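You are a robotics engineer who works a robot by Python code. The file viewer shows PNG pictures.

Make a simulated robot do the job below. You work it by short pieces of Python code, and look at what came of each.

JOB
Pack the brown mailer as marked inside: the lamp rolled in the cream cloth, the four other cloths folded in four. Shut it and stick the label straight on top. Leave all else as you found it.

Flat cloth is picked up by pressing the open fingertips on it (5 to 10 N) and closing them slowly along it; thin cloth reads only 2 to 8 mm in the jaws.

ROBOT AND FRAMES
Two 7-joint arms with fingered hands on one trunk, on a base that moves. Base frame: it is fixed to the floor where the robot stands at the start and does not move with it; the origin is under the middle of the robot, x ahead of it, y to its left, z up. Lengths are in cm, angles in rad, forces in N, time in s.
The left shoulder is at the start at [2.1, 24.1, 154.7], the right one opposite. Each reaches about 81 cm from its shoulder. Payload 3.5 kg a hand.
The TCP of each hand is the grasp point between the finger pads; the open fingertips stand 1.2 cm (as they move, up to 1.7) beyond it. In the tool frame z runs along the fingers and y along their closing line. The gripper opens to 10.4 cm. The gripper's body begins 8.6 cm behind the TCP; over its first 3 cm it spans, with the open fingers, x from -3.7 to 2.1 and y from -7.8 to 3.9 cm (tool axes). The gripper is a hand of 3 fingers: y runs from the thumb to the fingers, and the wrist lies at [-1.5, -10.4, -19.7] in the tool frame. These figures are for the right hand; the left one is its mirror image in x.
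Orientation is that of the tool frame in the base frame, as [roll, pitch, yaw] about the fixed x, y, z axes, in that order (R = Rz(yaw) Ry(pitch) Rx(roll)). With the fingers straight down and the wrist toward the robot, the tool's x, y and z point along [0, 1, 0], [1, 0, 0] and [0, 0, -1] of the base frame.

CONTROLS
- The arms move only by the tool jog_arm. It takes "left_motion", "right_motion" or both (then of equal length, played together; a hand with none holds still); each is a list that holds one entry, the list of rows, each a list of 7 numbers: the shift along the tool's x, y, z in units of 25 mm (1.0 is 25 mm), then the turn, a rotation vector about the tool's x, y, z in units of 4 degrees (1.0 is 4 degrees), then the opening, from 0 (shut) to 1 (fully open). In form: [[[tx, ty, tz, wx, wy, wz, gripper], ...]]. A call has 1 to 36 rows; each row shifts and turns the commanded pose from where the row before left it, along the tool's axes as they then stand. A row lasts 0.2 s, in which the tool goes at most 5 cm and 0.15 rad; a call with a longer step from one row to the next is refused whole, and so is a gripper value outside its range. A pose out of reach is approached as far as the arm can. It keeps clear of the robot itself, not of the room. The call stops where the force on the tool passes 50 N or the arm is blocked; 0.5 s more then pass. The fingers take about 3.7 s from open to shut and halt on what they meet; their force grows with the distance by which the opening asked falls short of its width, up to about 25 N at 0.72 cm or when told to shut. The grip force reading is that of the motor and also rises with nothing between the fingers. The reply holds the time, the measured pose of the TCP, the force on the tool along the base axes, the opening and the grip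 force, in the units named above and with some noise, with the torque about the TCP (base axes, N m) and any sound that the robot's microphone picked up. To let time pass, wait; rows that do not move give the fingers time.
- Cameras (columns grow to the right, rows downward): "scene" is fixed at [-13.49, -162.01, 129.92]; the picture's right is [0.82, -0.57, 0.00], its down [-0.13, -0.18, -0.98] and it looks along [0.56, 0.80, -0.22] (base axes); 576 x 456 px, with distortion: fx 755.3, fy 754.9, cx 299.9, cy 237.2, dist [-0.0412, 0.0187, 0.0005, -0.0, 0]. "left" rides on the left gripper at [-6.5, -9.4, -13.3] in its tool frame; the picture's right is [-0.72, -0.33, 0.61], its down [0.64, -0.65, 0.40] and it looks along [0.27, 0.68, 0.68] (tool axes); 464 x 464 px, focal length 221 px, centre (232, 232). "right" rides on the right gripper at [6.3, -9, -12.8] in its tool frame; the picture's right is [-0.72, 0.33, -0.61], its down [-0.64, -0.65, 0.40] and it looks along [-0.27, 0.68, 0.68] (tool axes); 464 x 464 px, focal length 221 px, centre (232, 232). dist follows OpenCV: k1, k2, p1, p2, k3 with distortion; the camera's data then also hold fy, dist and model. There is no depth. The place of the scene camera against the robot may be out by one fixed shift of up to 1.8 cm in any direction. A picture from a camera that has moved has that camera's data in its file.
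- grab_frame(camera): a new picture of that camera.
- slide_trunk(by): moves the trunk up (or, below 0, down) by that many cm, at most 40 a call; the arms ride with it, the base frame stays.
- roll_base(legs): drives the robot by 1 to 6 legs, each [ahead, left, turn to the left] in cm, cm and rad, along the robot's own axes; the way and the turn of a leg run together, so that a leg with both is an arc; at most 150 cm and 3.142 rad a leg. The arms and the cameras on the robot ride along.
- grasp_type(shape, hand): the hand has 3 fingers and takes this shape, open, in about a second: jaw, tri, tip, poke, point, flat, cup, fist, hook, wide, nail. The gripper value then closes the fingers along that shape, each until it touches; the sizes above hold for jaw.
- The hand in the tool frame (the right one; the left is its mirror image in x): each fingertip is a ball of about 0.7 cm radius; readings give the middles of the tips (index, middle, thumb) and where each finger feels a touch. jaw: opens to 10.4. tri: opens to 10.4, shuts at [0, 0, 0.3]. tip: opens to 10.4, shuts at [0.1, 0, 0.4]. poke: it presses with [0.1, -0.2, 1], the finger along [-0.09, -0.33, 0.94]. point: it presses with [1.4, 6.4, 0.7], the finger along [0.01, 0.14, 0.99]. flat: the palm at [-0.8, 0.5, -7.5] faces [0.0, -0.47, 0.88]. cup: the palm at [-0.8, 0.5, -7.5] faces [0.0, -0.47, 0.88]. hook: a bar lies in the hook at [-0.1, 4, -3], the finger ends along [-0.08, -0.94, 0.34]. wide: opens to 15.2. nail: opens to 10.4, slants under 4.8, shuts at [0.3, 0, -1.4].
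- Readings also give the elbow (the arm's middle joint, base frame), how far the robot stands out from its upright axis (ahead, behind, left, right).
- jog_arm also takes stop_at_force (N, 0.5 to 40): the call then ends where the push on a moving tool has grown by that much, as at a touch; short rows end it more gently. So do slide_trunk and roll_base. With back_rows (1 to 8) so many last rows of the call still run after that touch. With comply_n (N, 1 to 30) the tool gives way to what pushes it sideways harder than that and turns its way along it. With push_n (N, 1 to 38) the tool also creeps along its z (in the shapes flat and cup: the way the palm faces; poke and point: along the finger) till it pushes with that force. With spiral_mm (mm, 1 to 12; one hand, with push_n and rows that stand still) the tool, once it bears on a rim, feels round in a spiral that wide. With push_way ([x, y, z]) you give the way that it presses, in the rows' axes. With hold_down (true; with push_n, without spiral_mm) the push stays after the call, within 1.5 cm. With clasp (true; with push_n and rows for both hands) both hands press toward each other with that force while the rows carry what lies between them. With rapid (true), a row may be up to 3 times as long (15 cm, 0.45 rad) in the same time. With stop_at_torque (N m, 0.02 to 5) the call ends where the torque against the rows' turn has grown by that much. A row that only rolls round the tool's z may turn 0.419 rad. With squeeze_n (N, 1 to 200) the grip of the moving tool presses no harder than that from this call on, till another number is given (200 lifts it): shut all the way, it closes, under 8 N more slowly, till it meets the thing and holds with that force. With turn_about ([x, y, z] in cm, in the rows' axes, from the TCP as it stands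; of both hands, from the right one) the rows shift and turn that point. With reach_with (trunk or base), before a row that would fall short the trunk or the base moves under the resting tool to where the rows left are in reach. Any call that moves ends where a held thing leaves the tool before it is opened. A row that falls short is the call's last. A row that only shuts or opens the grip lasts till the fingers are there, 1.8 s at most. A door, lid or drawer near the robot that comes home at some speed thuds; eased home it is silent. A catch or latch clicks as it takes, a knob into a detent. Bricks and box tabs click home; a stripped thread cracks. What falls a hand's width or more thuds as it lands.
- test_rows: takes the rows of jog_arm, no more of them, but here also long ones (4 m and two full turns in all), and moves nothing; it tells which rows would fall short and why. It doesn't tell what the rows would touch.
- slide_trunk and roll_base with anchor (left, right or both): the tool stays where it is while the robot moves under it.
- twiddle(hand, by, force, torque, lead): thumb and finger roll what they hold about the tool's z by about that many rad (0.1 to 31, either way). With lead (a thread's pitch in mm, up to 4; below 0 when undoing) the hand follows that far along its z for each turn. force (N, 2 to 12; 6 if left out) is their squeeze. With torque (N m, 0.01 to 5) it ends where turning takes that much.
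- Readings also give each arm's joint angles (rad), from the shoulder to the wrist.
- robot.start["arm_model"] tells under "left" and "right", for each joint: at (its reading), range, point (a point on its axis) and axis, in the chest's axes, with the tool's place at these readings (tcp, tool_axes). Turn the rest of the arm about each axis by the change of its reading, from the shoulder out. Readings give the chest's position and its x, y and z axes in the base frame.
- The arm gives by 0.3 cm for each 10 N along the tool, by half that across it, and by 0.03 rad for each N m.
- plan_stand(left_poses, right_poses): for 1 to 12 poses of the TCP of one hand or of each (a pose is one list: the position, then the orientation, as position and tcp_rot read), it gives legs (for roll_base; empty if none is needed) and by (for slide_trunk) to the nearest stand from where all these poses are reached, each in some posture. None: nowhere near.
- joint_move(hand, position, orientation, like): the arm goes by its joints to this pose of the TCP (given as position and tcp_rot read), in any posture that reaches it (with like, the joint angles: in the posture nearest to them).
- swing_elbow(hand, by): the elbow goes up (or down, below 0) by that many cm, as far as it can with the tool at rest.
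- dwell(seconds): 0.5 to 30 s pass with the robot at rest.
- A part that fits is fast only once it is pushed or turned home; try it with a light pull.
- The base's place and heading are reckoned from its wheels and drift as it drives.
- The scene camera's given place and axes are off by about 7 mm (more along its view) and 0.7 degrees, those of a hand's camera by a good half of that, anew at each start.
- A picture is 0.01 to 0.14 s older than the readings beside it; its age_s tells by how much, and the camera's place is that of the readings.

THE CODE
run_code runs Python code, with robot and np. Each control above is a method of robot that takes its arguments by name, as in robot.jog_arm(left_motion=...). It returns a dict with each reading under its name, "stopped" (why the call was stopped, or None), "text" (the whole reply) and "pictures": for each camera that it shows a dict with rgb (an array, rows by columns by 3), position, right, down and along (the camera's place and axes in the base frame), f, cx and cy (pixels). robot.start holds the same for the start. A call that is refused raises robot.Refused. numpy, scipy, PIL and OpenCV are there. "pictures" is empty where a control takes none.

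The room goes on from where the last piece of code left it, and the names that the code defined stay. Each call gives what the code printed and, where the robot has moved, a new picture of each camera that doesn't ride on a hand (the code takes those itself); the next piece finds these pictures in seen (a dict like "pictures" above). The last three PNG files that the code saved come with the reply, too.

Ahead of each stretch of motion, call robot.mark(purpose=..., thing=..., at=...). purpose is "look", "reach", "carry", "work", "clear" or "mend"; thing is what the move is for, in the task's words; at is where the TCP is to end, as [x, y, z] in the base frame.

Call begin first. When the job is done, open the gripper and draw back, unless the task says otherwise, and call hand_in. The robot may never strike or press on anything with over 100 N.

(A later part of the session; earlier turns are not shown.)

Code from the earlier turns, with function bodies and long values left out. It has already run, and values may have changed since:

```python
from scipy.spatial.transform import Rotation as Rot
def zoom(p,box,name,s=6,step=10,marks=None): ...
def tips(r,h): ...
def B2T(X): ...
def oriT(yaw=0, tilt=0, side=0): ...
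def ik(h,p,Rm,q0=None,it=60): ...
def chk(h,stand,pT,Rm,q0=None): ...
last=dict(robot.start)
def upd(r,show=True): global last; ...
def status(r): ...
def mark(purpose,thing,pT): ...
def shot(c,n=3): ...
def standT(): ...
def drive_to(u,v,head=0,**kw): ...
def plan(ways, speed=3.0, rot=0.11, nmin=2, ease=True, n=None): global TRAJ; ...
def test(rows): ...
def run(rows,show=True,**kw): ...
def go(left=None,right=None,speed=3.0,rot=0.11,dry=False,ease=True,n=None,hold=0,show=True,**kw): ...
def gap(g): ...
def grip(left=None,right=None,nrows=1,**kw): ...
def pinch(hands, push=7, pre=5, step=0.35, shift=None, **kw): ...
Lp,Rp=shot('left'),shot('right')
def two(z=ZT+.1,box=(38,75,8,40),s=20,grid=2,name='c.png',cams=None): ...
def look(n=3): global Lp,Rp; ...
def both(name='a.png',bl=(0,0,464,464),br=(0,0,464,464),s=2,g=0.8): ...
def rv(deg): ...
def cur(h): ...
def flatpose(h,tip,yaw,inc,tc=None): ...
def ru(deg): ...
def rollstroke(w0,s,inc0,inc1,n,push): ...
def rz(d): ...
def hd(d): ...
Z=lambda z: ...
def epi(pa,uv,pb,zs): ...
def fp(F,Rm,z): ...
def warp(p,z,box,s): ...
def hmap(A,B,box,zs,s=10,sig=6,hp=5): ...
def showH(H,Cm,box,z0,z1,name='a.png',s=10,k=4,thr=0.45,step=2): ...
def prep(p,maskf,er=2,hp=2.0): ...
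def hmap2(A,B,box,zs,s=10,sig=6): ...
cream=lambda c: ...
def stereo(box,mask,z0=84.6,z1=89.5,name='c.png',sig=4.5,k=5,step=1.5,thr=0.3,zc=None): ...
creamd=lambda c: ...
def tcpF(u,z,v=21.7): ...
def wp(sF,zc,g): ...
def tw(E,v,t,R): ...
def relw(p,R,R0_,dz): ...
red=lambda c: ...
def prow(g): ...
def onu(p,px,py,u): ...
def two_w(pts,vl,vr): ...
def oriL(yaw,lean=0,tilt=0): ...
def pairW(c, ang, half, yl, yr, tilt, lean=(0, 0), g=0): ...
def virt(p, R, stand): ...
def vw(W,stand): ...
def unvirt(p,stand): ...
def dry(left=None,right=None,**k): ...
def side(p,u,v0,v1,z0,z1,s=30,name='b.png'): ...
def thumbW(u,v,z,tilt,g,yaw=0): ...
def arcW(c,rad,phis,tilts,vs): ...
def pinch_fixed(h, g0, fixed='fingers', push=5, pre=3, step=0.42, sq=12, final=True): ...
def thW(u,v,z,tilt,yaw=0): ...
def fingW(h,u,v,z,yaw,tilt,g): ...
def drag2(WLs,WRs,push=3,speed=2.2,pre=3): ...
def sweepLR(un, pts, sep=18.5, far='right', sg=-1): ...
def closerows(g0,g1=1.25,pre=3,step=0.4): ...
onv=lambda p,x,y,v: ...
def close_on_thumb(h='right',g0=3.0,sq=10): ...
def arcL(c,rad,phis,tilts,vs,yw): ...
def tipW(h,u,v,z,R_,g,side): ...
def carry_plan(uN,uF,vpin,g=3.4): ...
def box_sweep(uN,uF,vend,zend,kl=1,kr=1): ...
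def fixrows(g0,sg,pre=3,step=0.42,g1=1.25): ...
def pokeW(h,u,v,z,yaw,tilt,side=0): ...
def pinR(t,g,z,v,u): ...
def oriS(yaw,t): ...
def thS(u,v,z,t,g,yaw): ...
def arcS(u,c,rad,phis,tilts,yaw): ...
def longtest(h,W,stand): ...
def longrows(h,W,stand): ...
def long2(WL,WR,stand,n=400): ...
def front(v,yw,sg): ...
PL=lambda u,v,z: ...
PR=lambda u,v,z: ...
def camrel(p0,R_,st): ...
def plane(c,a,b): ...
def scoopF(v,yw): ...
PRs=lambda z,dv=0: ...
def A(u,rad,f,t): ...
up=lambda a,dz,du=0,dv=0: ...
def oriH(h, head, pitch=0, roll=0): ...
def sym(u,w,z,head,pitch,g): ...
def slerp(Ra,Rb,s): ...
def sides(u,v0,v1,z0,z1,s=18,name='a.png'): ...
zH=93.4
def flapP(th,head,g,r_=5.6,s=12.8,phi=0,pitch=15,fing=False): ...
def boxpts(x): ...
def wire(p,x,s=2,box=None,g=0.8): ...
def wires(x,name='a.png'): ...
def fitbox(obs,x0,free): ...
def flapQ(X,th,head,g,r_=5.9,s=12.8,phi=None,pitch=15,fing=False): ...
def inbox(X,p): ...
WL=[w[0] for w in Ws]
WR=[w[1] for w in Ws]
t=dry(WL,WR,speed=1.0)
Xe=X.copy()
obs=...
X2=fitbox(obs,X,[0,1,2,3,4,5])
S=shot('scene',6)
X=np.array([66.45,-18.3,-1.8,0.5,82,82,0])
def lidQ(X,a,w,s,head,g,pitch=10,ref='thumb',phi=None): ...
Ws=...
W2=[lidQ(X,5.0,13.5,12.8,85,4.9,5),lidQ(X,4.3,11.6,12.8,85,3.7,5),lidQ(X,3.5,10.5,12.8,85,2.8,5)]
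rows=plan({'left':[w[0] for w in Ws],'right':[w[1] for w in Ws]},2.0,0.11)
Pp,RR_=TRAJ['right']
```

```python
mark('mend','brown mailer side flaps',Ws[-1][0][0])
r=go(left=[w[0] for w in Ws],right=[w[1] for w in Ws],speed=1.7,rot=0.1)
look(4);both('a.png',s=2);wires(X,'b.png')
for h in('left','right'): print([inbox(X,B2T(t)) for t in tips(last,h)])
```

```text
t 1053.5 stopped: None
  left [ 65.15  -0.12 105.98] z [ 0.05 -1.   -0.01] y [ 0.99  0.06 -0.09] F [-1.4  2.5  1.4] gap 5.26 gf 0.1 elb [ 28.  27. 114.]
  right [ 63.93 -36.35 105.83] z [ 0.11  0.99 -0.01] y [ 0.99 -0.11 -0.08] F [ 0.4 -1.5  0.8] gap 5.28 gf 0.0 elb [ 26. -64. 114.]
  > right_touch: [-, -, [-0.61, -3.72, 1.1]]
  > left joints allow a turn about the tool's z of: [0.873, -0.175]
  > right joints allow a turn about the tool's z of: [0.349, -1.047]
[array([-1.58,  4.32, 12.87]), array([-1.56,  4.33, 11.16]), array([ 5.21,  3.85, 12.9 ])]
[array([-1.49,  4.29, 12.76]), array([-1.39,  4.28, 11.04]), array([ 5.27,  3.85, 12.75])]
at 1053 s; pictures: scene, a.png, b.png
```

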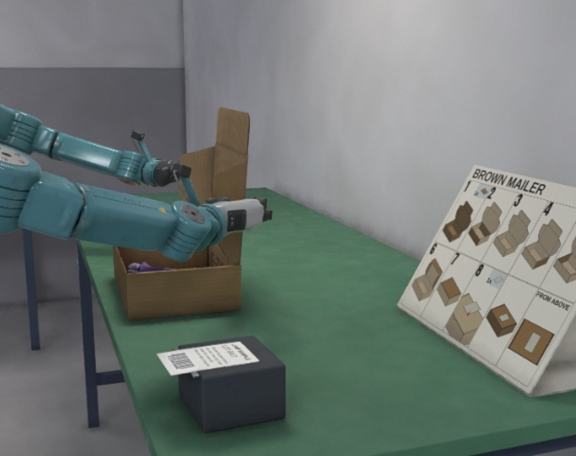

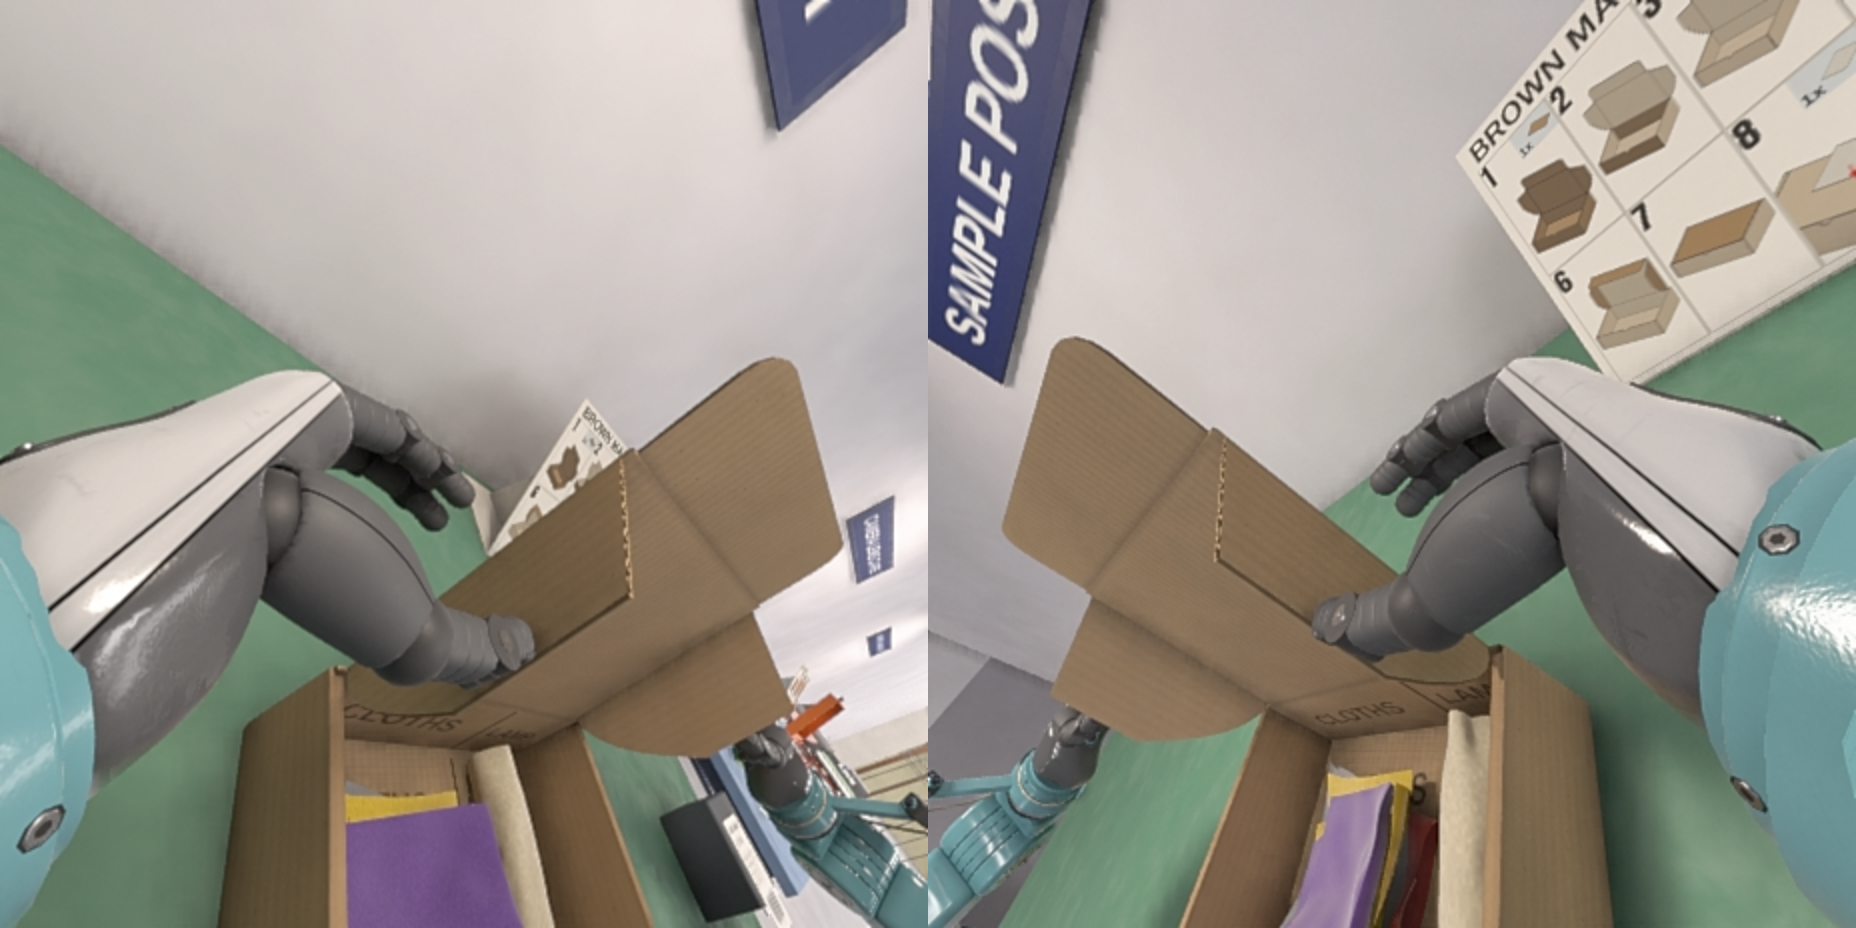

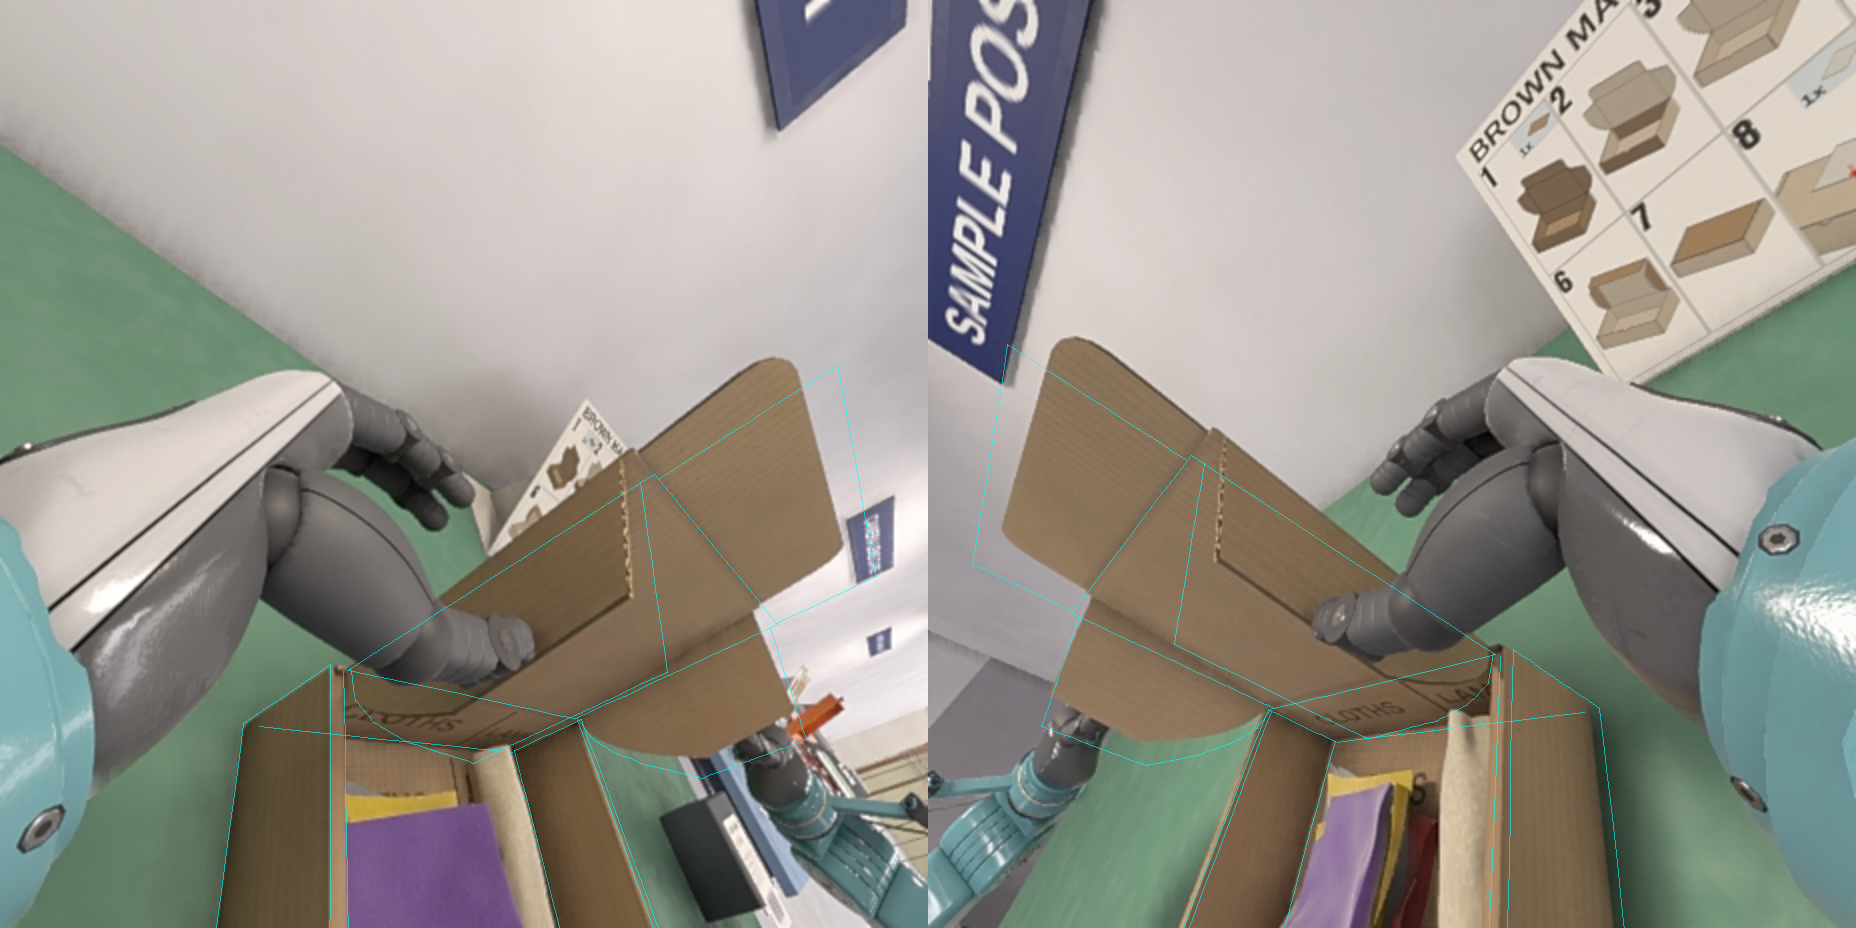

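```python
obs=[(Lp,'fL5',316,298),(Lp,'cL',317,225),(Lp,'cR',380,302),(Lp,'hR',290,361),(Lp,'fR5',395,356),(Lp,'wbL',166,333),(Lp,'bbL',122,362),
(Rp,'fR5',144,279.5),(Rp,'cR',143.5,215),(Rp,'cL',79,297),(Rp,'hL',171,353),(Rp,'fL5',62,346),(Rp,'wbR',289,323),(Rp,'bbR',330,352)]
X=fitbox(obs,X,[0,1,2,3,4,5])
wires(X,'b.png')
for h in('left','right'): print([inbox(X,B2T(t)) for t in tips(last,h)])
```

```text
[ 66.46 -18.24  -1.52  -4.69  67.93  65.23   0.  ] res [0.4 0.3 1.1 1.4 0.  0.3 3.1 2.5 2.6 2.5 1.5 0.8 1.1 0.4 0.1 0.3 1.3 0.3 0.1 0.1 1.3 1.3 1.3 3.1 2.6 0.5 4.8 1.2]
[array([-0.49,  4.26, 12.96]), array([-0.63,  4.26, 11.26]), array([ 6.28,  3.82, 12.38])]
[array([-0.24,  4.35, 12.83]), array([-0.29,  4.34, 11.11]), array([ 6.49,  3.88, 12.21])]
at 1053 s; pictures: b.png
```

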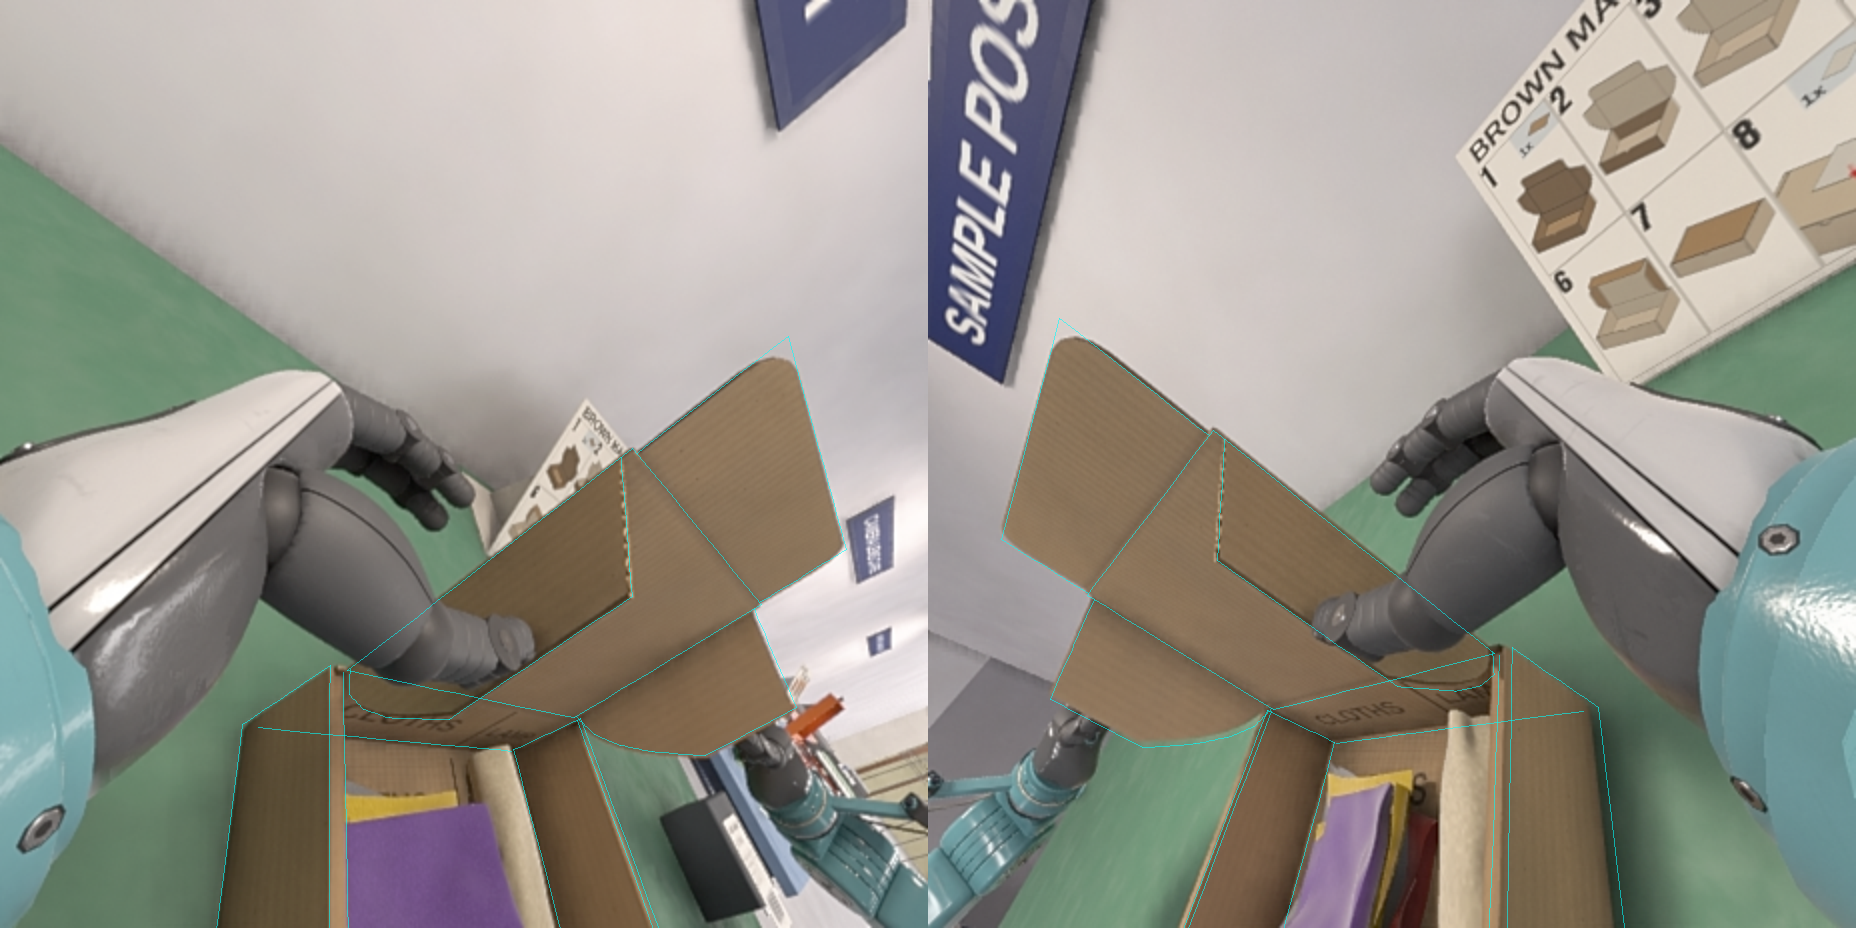

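```python
def frontQ(X,th,tilt,g,r_=5.8,phi=None,ref='mid',w=-2,n_=None,yaw=0):
    Rz=Rot.from_euler('z',X[2],degrees=True).as_matrix();ph=np.radians(X[3] if phi is None else phi);t=np.radians(th)
    if n_ is None: n_={'mid':0,'fing':0.85,'thumb':1.0}[ref]
    s=19.85+r_*np.cos(t)+n_*np.sin(t);a=r_*np.sin(t)-n_*np.cos(t)
    P=np.array([X[0],X[1],zH])+Rz@np.array([-s*np.sin(ph)-a*np.cos(ph),w,s*np.cos(ph)-a*np.sin(ph)])
    R_=Rz@oriT(yaw,tilt)
    off={'mid':np.array([0,0,0.33]),'fing':np.array([-0.25,g/2+0.72,0.37]),'thumb':np.array([0,-(g/2+0.8),0.27])}[ref]
    return (list(P-R_@off),R_,gap(g) if g>0 else 0)
pr,Rr=cur('right')
G0=frontQ(X,0,22,3.2);print(G0[0])
WA=[(pr+[-0.2,-3.2,3.0],slerp(Rr,G0[1],0.08),gap(4.8)),([64,-37,119],slerp(Rr,G0[1],0.5),gap(4)),([67,-26,124],slerp(Rr,G0[1],0.92),gap(3.3)),(np.array(G0[0])+[-0.2,0,3.2],G0[1],gap(3.2)),G0]
WB=[frontQ(X,th,t,0,phi=ph) for th,t,ph in((15,35,-4),(30,47,-3),(45,58,-2),(60,66,-1),(73,70,0))]
WC=[frontQ(X,th,t,g_,phi=0,ref='fing',r_=r_) for th,t,g_,r_ in((82,68,2.2,5.8),(98,65,3.6,5.7),(116,62,4.2,5.6),(134,60,4.5,5.5))]
print(dry(None,WA,speed=3));print(longtest('right',WA+WB+WC,(*standT()[0],np.degrees(standT()[1]))))
print(dry(None,WA+WB+WC,speed=4,rot=0.14,n=34))
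```

```text
[np.float64(68.37551434821229), np.float64(-20.295798136757575), np.float64(119.27023606868806)]
OK
OK
OK
at 1053 s; pictures: scene
```

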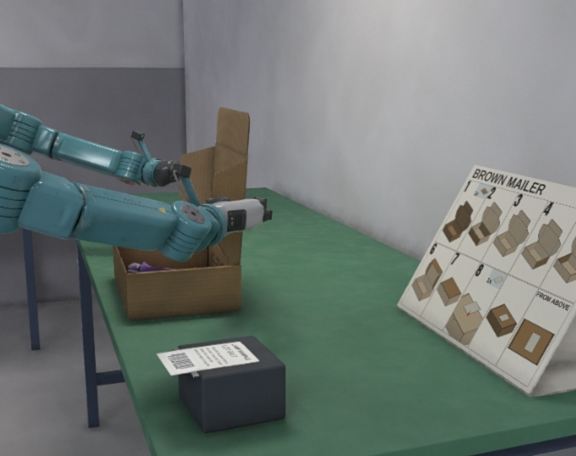

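```python
WA[1]=([64,-37.5,120],WA[1][1],WA[1][2]);WA[2]=([67,-27,124.7],WA[2][1],WA[2][2])
mark('reach','brown mailer front flap',G0[0])
r=go(right=WA,speed=3.0,rot=0.13)
look(4);both('a.png',s=2);wires(X,'b.png')
for h in('left','right'): print([inbox(X,B2T(t)) for t in tips(last,h)])
```

```text
t 1055.7 stopped: None
  left [ 65.13  -0.1  105.93] z [ 0.06 -1.   -0.01] y [ 0.99  0.06 -0.09] F [-1.4  2.6  1.3] gap 5.26 gf 0.1 elb [ 28.  27. 114.]
  right [ 64.12 -37.97 118.75] z [ 0.21  0.76 -0.61] y [ 0.98 -0.17  0.13] F [ 0.8 -1.7 -0.5] gap 4.04 gf 0.0 elb [ 27. -64. 139.]
  > right hand out of reach, approached as far as the arm can: row 8 (row 8: joint 3, 7 at its end (1 is at the shoulder); short by 1.4 cm and 0.122 rad)
  > right joints allow a turn about the tool's z of: [0.0, -1.92]
[array([-0.48,  4.28, 12.91]), array([-0.62,  4.29, 11.21]), array([ 6.29,  3.83, 12.33])]
[array([ 1.16,  5.83, 25.96]), array([ 1.02,  6.83, 24.69]), array([ 6.51,  5.4 , 24.36])]
at 1056 s; pictures: scene, a.png, b.png
```

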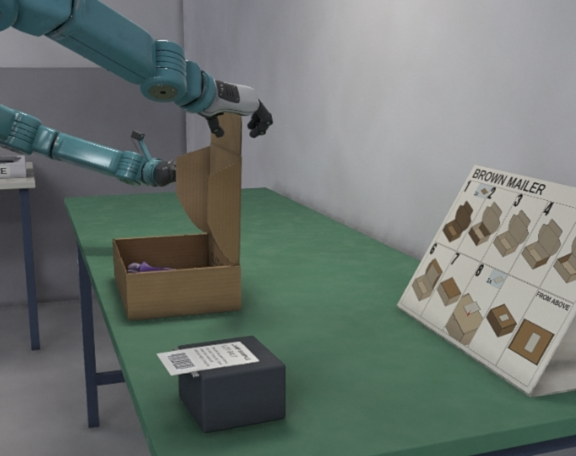

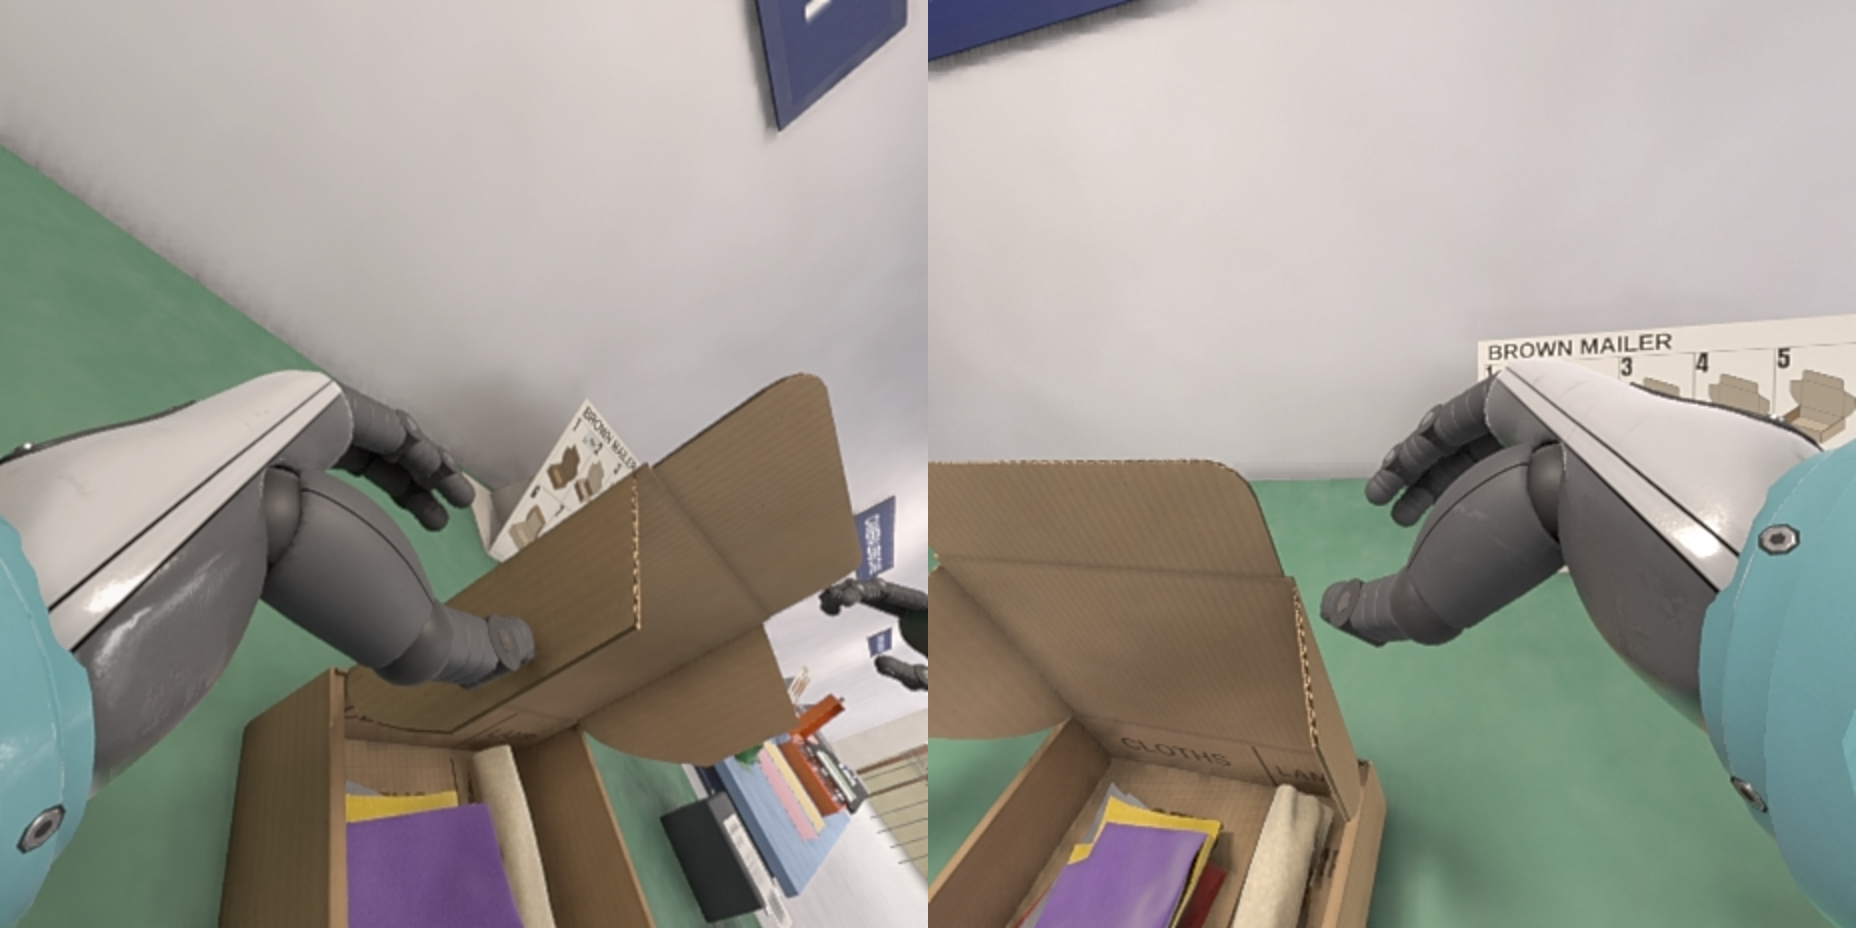

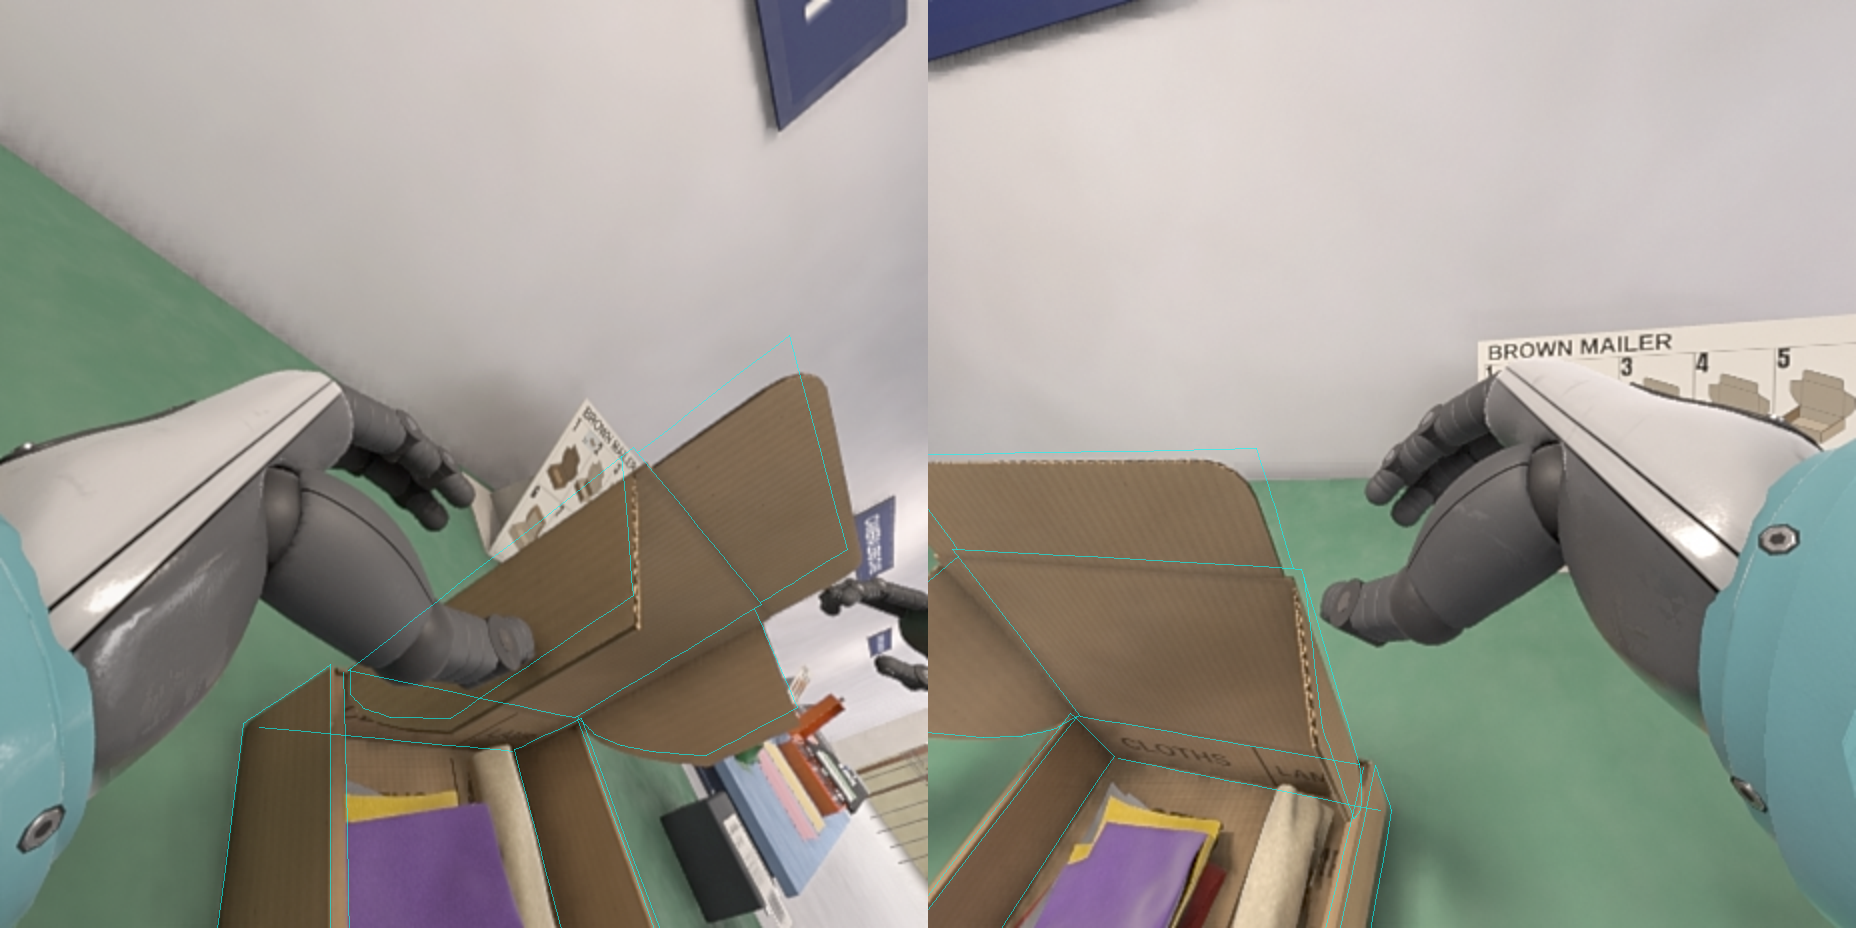

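```python
print(last['right_joint angles'],last['left_joint angles'])
obs=[(Lp,'fL5',319.5,314),(Lp,'cL',323.5,231.5),(Lp,'cR',384,309),(Lp,'hR',290,361),(Lp,'wbL',166,333),(Lp,'bbL',122,362),
(Rp,'fR5',193,372.5),(Rp,'cR',182.5,288.5),(Rp,'hL',71,358),(Rp,'wbR',222,381),(Rp,'flL',91,379)]
X=fitbox(obs,X,[0,1,2,3,4,5])
G0=frontQ(X,0,22,3.2);print(G0[0])
pr,Rr=cur('right')
WB=[frontQ(X,th,t,0,phi=ph) for th,t,ph in((15,35,-1),(30,47,-1),(45,58,-0.5),(60,66,0),(73,70,0))]
WC=[frontQ(X,th,t,g_,phi=0,ref='fing',r_=r_) for th,t,g_,r_ in((82,68,2.2,5.8),(98,65,3.6,5.7),(116,62,4.2,5.6),(134,60,4.5,5.5))]
for k,(p1,s1) in enumerate((([65.5,-29,124.5],0.8),([65,-32,124],0.85),([65,-29,124.5],0.5),([65,-29,124.5],0.3))):
    WA=[(p1,slerp(Rr,G0[1],s1),gap(3.5)),(np.array(G0[0])+[-0.2,0,3.2],G0[1],gap(3.2)),G0]
    print(k,dry(None,WA,speed=3,rot=0.11))
```

```text
[2.403, 0.873, -2.559, 1.77, 0.007, 0.016, 2.995] [1.019, 0.862, -1.255, 1.295, 0.08, 0.494, 2.705]
[ 66.35 -18.16  -1.04  -2.02  67.6   65.81   0.  ] res [0.4 0.4 0.6 0.6 0.4 2.7 2.9 2.6 1.7 1.  1.5 1.4 0.5 1.5 0.1 1.4 3.4 0.9 0.8 1.3 2.4 1. ]
[np.float64(67.09529094411535), np.float64(-20.171105799143383), np.float64(119.33996860014426)]
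0 right hand would fall short: row 1, 2 (row 1: joint 3, 7 at its end (1 is at the shoulder); short by 0.5 cm and 0.035 rad; another posture of the arm reaches the last pose; with reach_with the robot looks for a place from which the rows are in reach)
right 
1 right hand would fall short: row 1, 2 (row 1: joint 3, 7 at its end (1 is at the shoulder); short by 0.4 cm and 0.035 rad; another posture of the arm reaches the last pose; with reach_with the robot looks for a place from which the rows are in reach)
right 
2 right hand would fall short: row 1 (row 1: joint 3, 7 at its end (1 is at the shoulder); short by 0.7 cm and 0.035 rad; another posture of the arm reaches the last pose; with reach_with the robot looks for a place from which the rows are in reach)
right 
3 right hand would fall short: row 2 (row 2: joint 3, 7 at its end (1 is at the shoulder); short by 2.6 cm and 0.052 rad; another posture of the arm reaches the last pose; with reach_with the robot looks for a place from which the rows are in reach)
right
at 1056 s; pictures: scene
```

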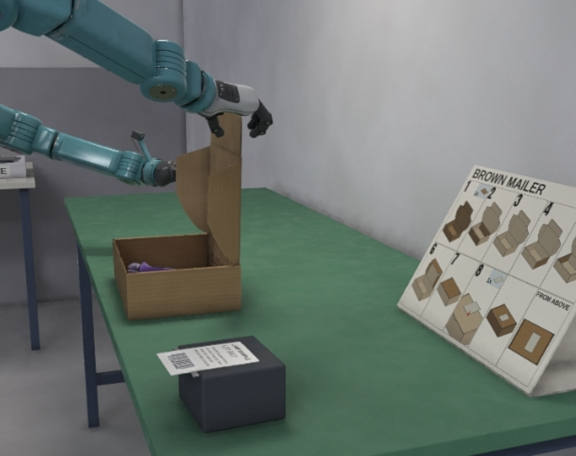

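```python
import itertools
res=[]
for tl,s1,dp in itertools.product((20,35,-15,0),(0.2,0.6),([0.5,2,4.5],[-1,5,5.5])):
    R1=Rot.from_euler('y',-tl,degrees=True).as_matrix()@slerp(Rr,G0[1],s1)
    WA=[(pr+dp,R1,gap(3.7)),([66,-26,124.2],slerp(R1,G0[1],0.75),gap(3.3)),(np.array(G0[0])+[-0.2,0,3.2],G0[1],gap(3.2)),G0]
    t=dry(None,WA,speed=3,rot=0.11);print(tl,s1,dp,t[:130].replace('\n',' '))
```

```text
20 0.2 [0.5, 2, 4.5] OK
20 0.2 [-1, 5, 5.5] OK
20 0.6 [0.5, 2, 4.5] OK
20 0.6 [-1, 5, 5.5] OK
35 0.2 [0.5, 2, 4.5] OK
35 0.2 [-1, 5, 5.5] OK
35 0.6 [0.5, 2, 4.5] OK
35 0.6 [-1, 5, 5.5] OK
-15 0.2 [0.5, 2, 4.5] right hand would fall short: row 1, 2, 3, 4, 5, 6 (row 1: joint 3, 7 at its end (1 is at the shoulder); short by 0.7 cm and 0.052 
-15 0.2 [-1, 5, 5.5] right hand would fall short: row 1, 2, 3, 4, 5 (row 1: joint 3, 7 at its end (1 is at the shoulder); short by 1.0 cm and 0.052 rad
-15 0.6 [0.5, 2, 4.5] right hand would fall short: row 1, 2, 3, 4, 5, 6, 7, 8 (row 1: joint 3, 7 at its end (1 is at the shoulder); short by 0.4 cm and 
-15 0.6 [-1, 5, 5.5] right hand would fall short: row 1, 2, 3, 4, 5, 6, 7 (row 1: joint 3, 7 at its end (1 is at the shoulder); short by 0.6 cm and 0.0
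0 0.2 [0.5, 2, 4.5] right hand would fall short: row 1, 2, 3 (row 1: joint 3, 7 at its end (1 is at the shoulder); short by 1.0 cm and 0.035 rad; anot
0 0.2 [-1, 5, 5.5] right hand would fall short: row 1 (row 1: joint 3, 7 at its end (1 is at the shoulder); short by 0.7 cm and 0.017 rad; another po
0 0.6 [0.5, 2, 4.5] right hand would fall short: row 1, 2 (row 1: joint 3, 7 at its end (1 is at the shoulder); short by 0.4 cm and 0.035 rad; another
0 0.6 [-1, 5, 5.5] right hand would fall short: row 1, 2 (row 1: joint 3, 7 at its end (1 is at the shoulder); short by 0.6 cm and 0.035 rad; another
at 1056 s; pictures: scene
```

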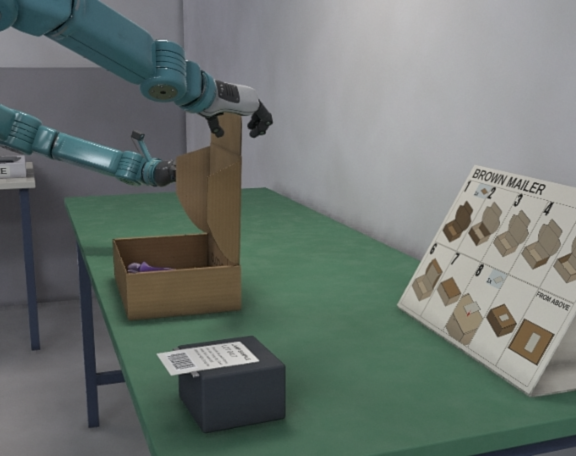

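```python
R1=Rot.from_euler('y',-18,degrees=True).as_matrix()@slerp(Rr,G0[1],0.55)
WA=[(pr+[-0.5,5,5.5],R1,gap(3.7)),([66,-25,124.2],slerp(R1,G0[1],0.75),gap(3.3)),(np.array(G0[0])+[-0.1,0,3.2],G0[1],gap(3.2)),G0]
print(dry(None,WA,speed=3,rot=0.11))
st=(*standT()[0],np.degrees(standT()[1]))
print('R fold',longtest('right',WA+WB+WC,st))
def holdQ(X,phi,w=14.25,a=4.6,s=13.5,head=106,g=4.35,k=1.0): return lidQ(X,a,w,s,head,g,pitch=-k*phi,phi=phi)
for head,k in((106,1),(106,0.6),(95,1),(85,1)):
    H=[holdQ(X,0,17.5,head=head,k=k)]+[holdQ(X,p,head=head,k=k) for p in(0,20,40,60)]
    print(head,k,'L',dry([h[0] for h in H],None,speed=2)[:200])
    print(head,k,'R',longtest('right',WA+WB+WC+[([55,-30,120],slerp(WC[-1][1],H[0][1][1],0.4),0),([62,-40,112],slerp(WC[-1][1],H[0][1][1],0.8),0)]+[h[1] for h in H],st)[:200])
```

```text
OK
R fold OK
106 1 L OK
106 1 R OK
106 0.6 L OK
106 0.6 R OK
95 1 L OK
95 1 R OK
85 1 L OK
85 1 R OK
at 1056 s; pictures: scene
```

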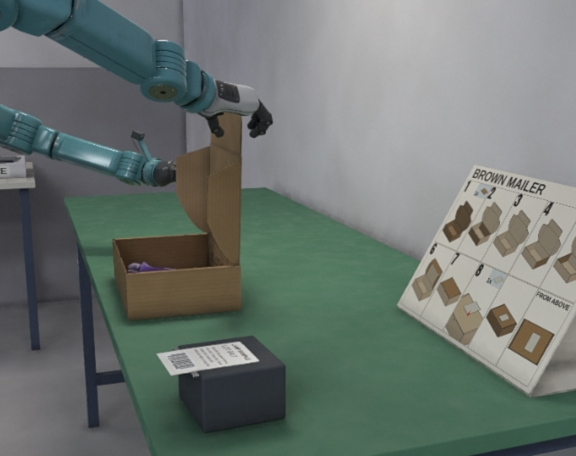

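```python
mark('reach','brown mailer front flap',G0[0])
r=go(right=WA,speed=3,rot=0.11)
look(4);wires(X,'b.png')
for h in('left','right'): print([inbox(X,B2T(t)) for t in tips(last,h)])
print(last['right_joint angles'])
```

```text
t 1059.0 stopped: None
  left [ 65.14  -0.14 105.94] z [ 0.06 -1.   -0.01] y [ 0.99  0.06 -0.09] F [-1.   1.5  1.1] gap 5.26 gf 0.0 elb [ 28.  27. 114.]
  right [ 67.05 -20.15 119.33] z [ 0.38 -0.01 -0.93] y [ 0.92 -0.02  0.38] F [ 0.6 -0.2 -0.5] gap 3.41 gf 0.1 elb [ 37. -45. 140.]
  > right joints allow a turn about the tool's z of: [1.396, -0.698]
[array([-1.35,  4.14, 12.9 ]), array([-1.42,  4.15, 11.2 ]), array([ 5.44,  3.75, 12.62])]
[array([ -2.08, -12.35,  26.51]), array([ -2.07, -10.65,  26.59]), array([  2.18, -11.75,  24.68])]
[2.18, 0.185, -2.033, 1.546, 1.009, -1.082, 1.634]
at 1059 s; pictures: scene, b.png
```

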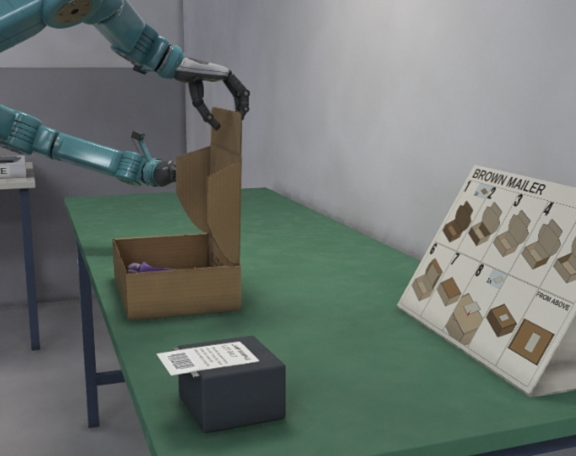

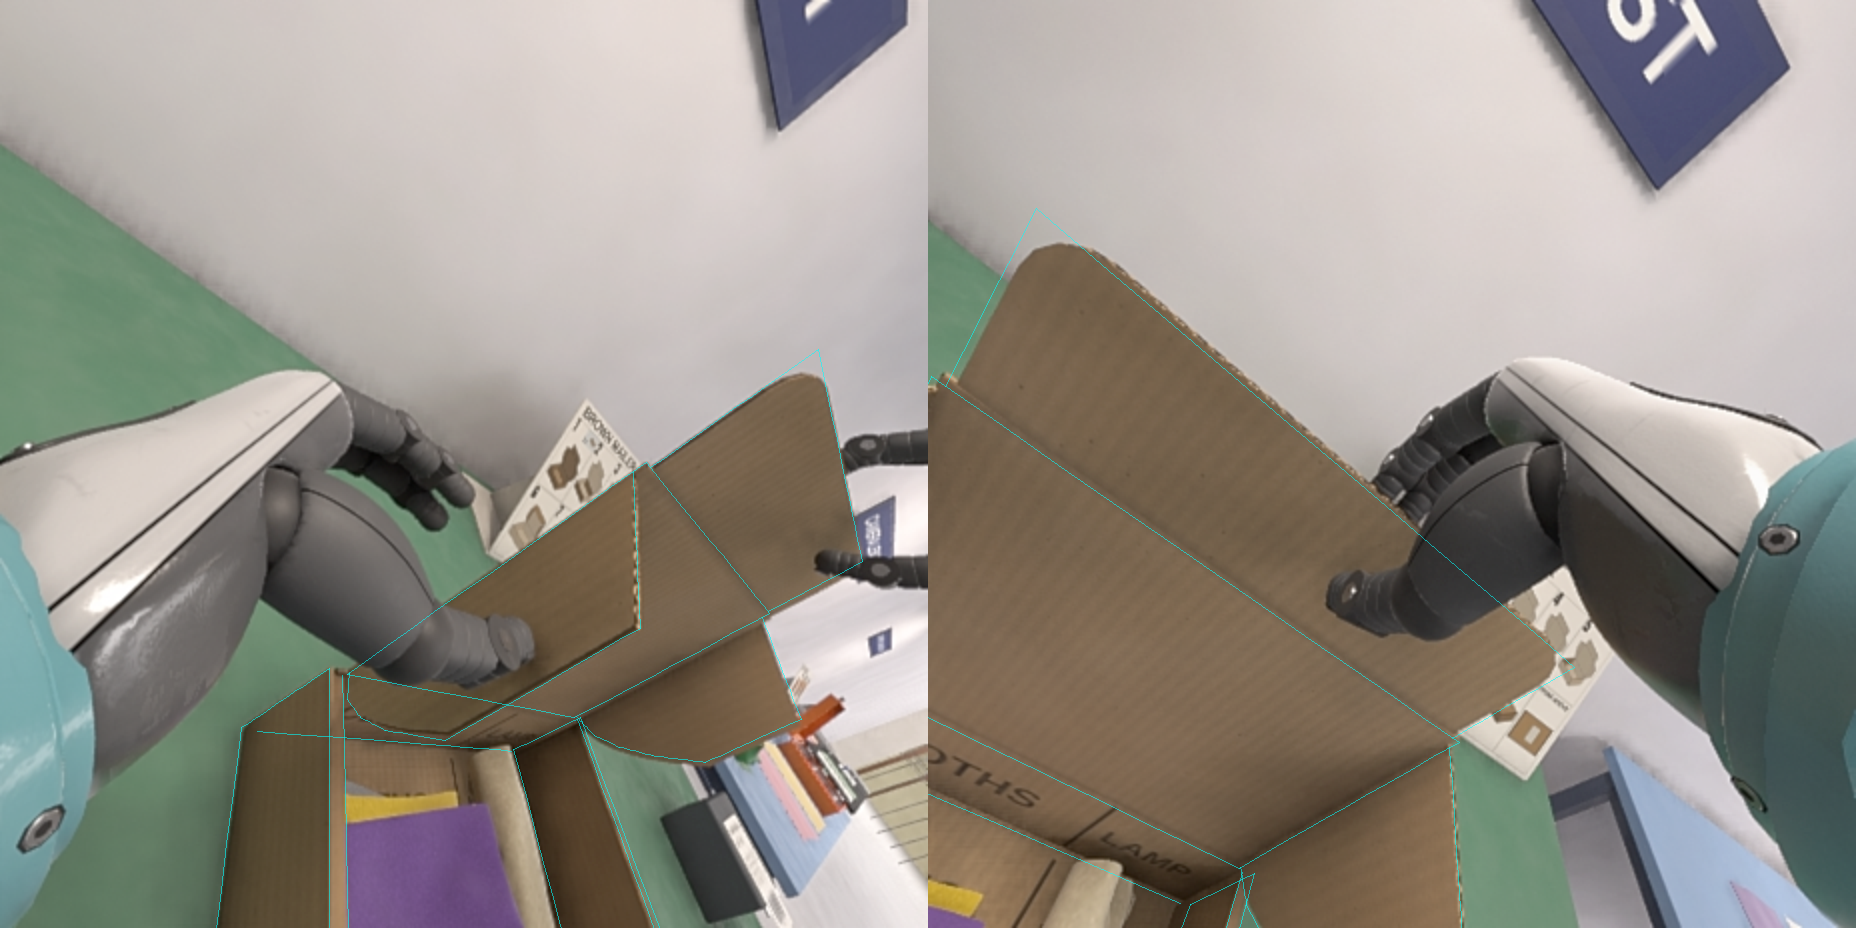

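```python
t=dry(None,WB,speed=0.9,rot=0.09);print(t)
mark('work','brown mailer front flap',WB[-1][0])
r=run({'right':[prow(x) for x in (2.8,2.2,1.7,1.25,0.6,0,0)]},squeeze_n=20)
if not r['stopped']: r=go(right=WB,speed=0.9,rot=0.09)
look(4);Xe=X.copy();Xe[3]=0;Xe[6]=73;wires(Xe,'b.png')
for h in('left','right'): print([inbox(Xe,B2T(t)) for t in tips(last,h)])
```

```text
OK
t 1062.1 stopped: None
  left [ 65.15  -0.14 105.93] z [ 0.06 -1.   -0.01] y [ 0.99  0.06 -0.09] F [-1.2  1.8  0.9] gap 5.26 gf 0.0 elb [ 28.  27. 114.]
  right [ 67.07 -20.16 119.29] z [ 0.38 -0.01 -0.93] y [ 0.93 -0.02  0.38] F [ 0.7 -0.5 -0.6] gap 0.74 gf 20.5 elb [ 37. -45. 140.]
  > left_mean force: [-0.78, 2.13, 1.03]
  > right_mean force: [0.65, -0.3, -0.57]
  > right_touch: [[0.6, 0.44, 0.08], [-1.07, 0.47, 0.05], [0.17, -0.01, 0.35]]
  > right joints allow a turn about the tool's z of: [1.396, -0.698]
t 1065.2 stopped: None
  left [ 65.1   -0.1  105.98] z [ 0.06 -1.   -0.01] y [ 0.99  0.06 -0.09] F [-1.8  2.4  0.5] gap 5.26 gf 0.0 elb [ 28.  27. 114.]
  right [ 60.3  -19.92 115.19] z [ 0.94 -0.01 -0.33] y [ 0.33 -0.01  0.94] F [-1.   1.6  7.7] gap 0.66 gf 20.3 elb [ 40. -45. 126.]
  > right_touch: [[0.4, 0.51, 0.16], [-1.13, 0.5, 0.29], [-0.09, 0.23, 0.13]]
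  > right joints allow a turn about the tool's z of: [1.745, -2.094]
[array([-1.76,  4.18, 12.88]), array([-1.77,  4.19, 11.18]), array([ 5.03,  3.79, 12.85])]
[array([  5.32, -12.23,  23.  ]), array([  5.39, -10.77,  22.96]), array([  6.02, -11.79,  21.84])]
at 1065 s; pictures: scene, b.png
```

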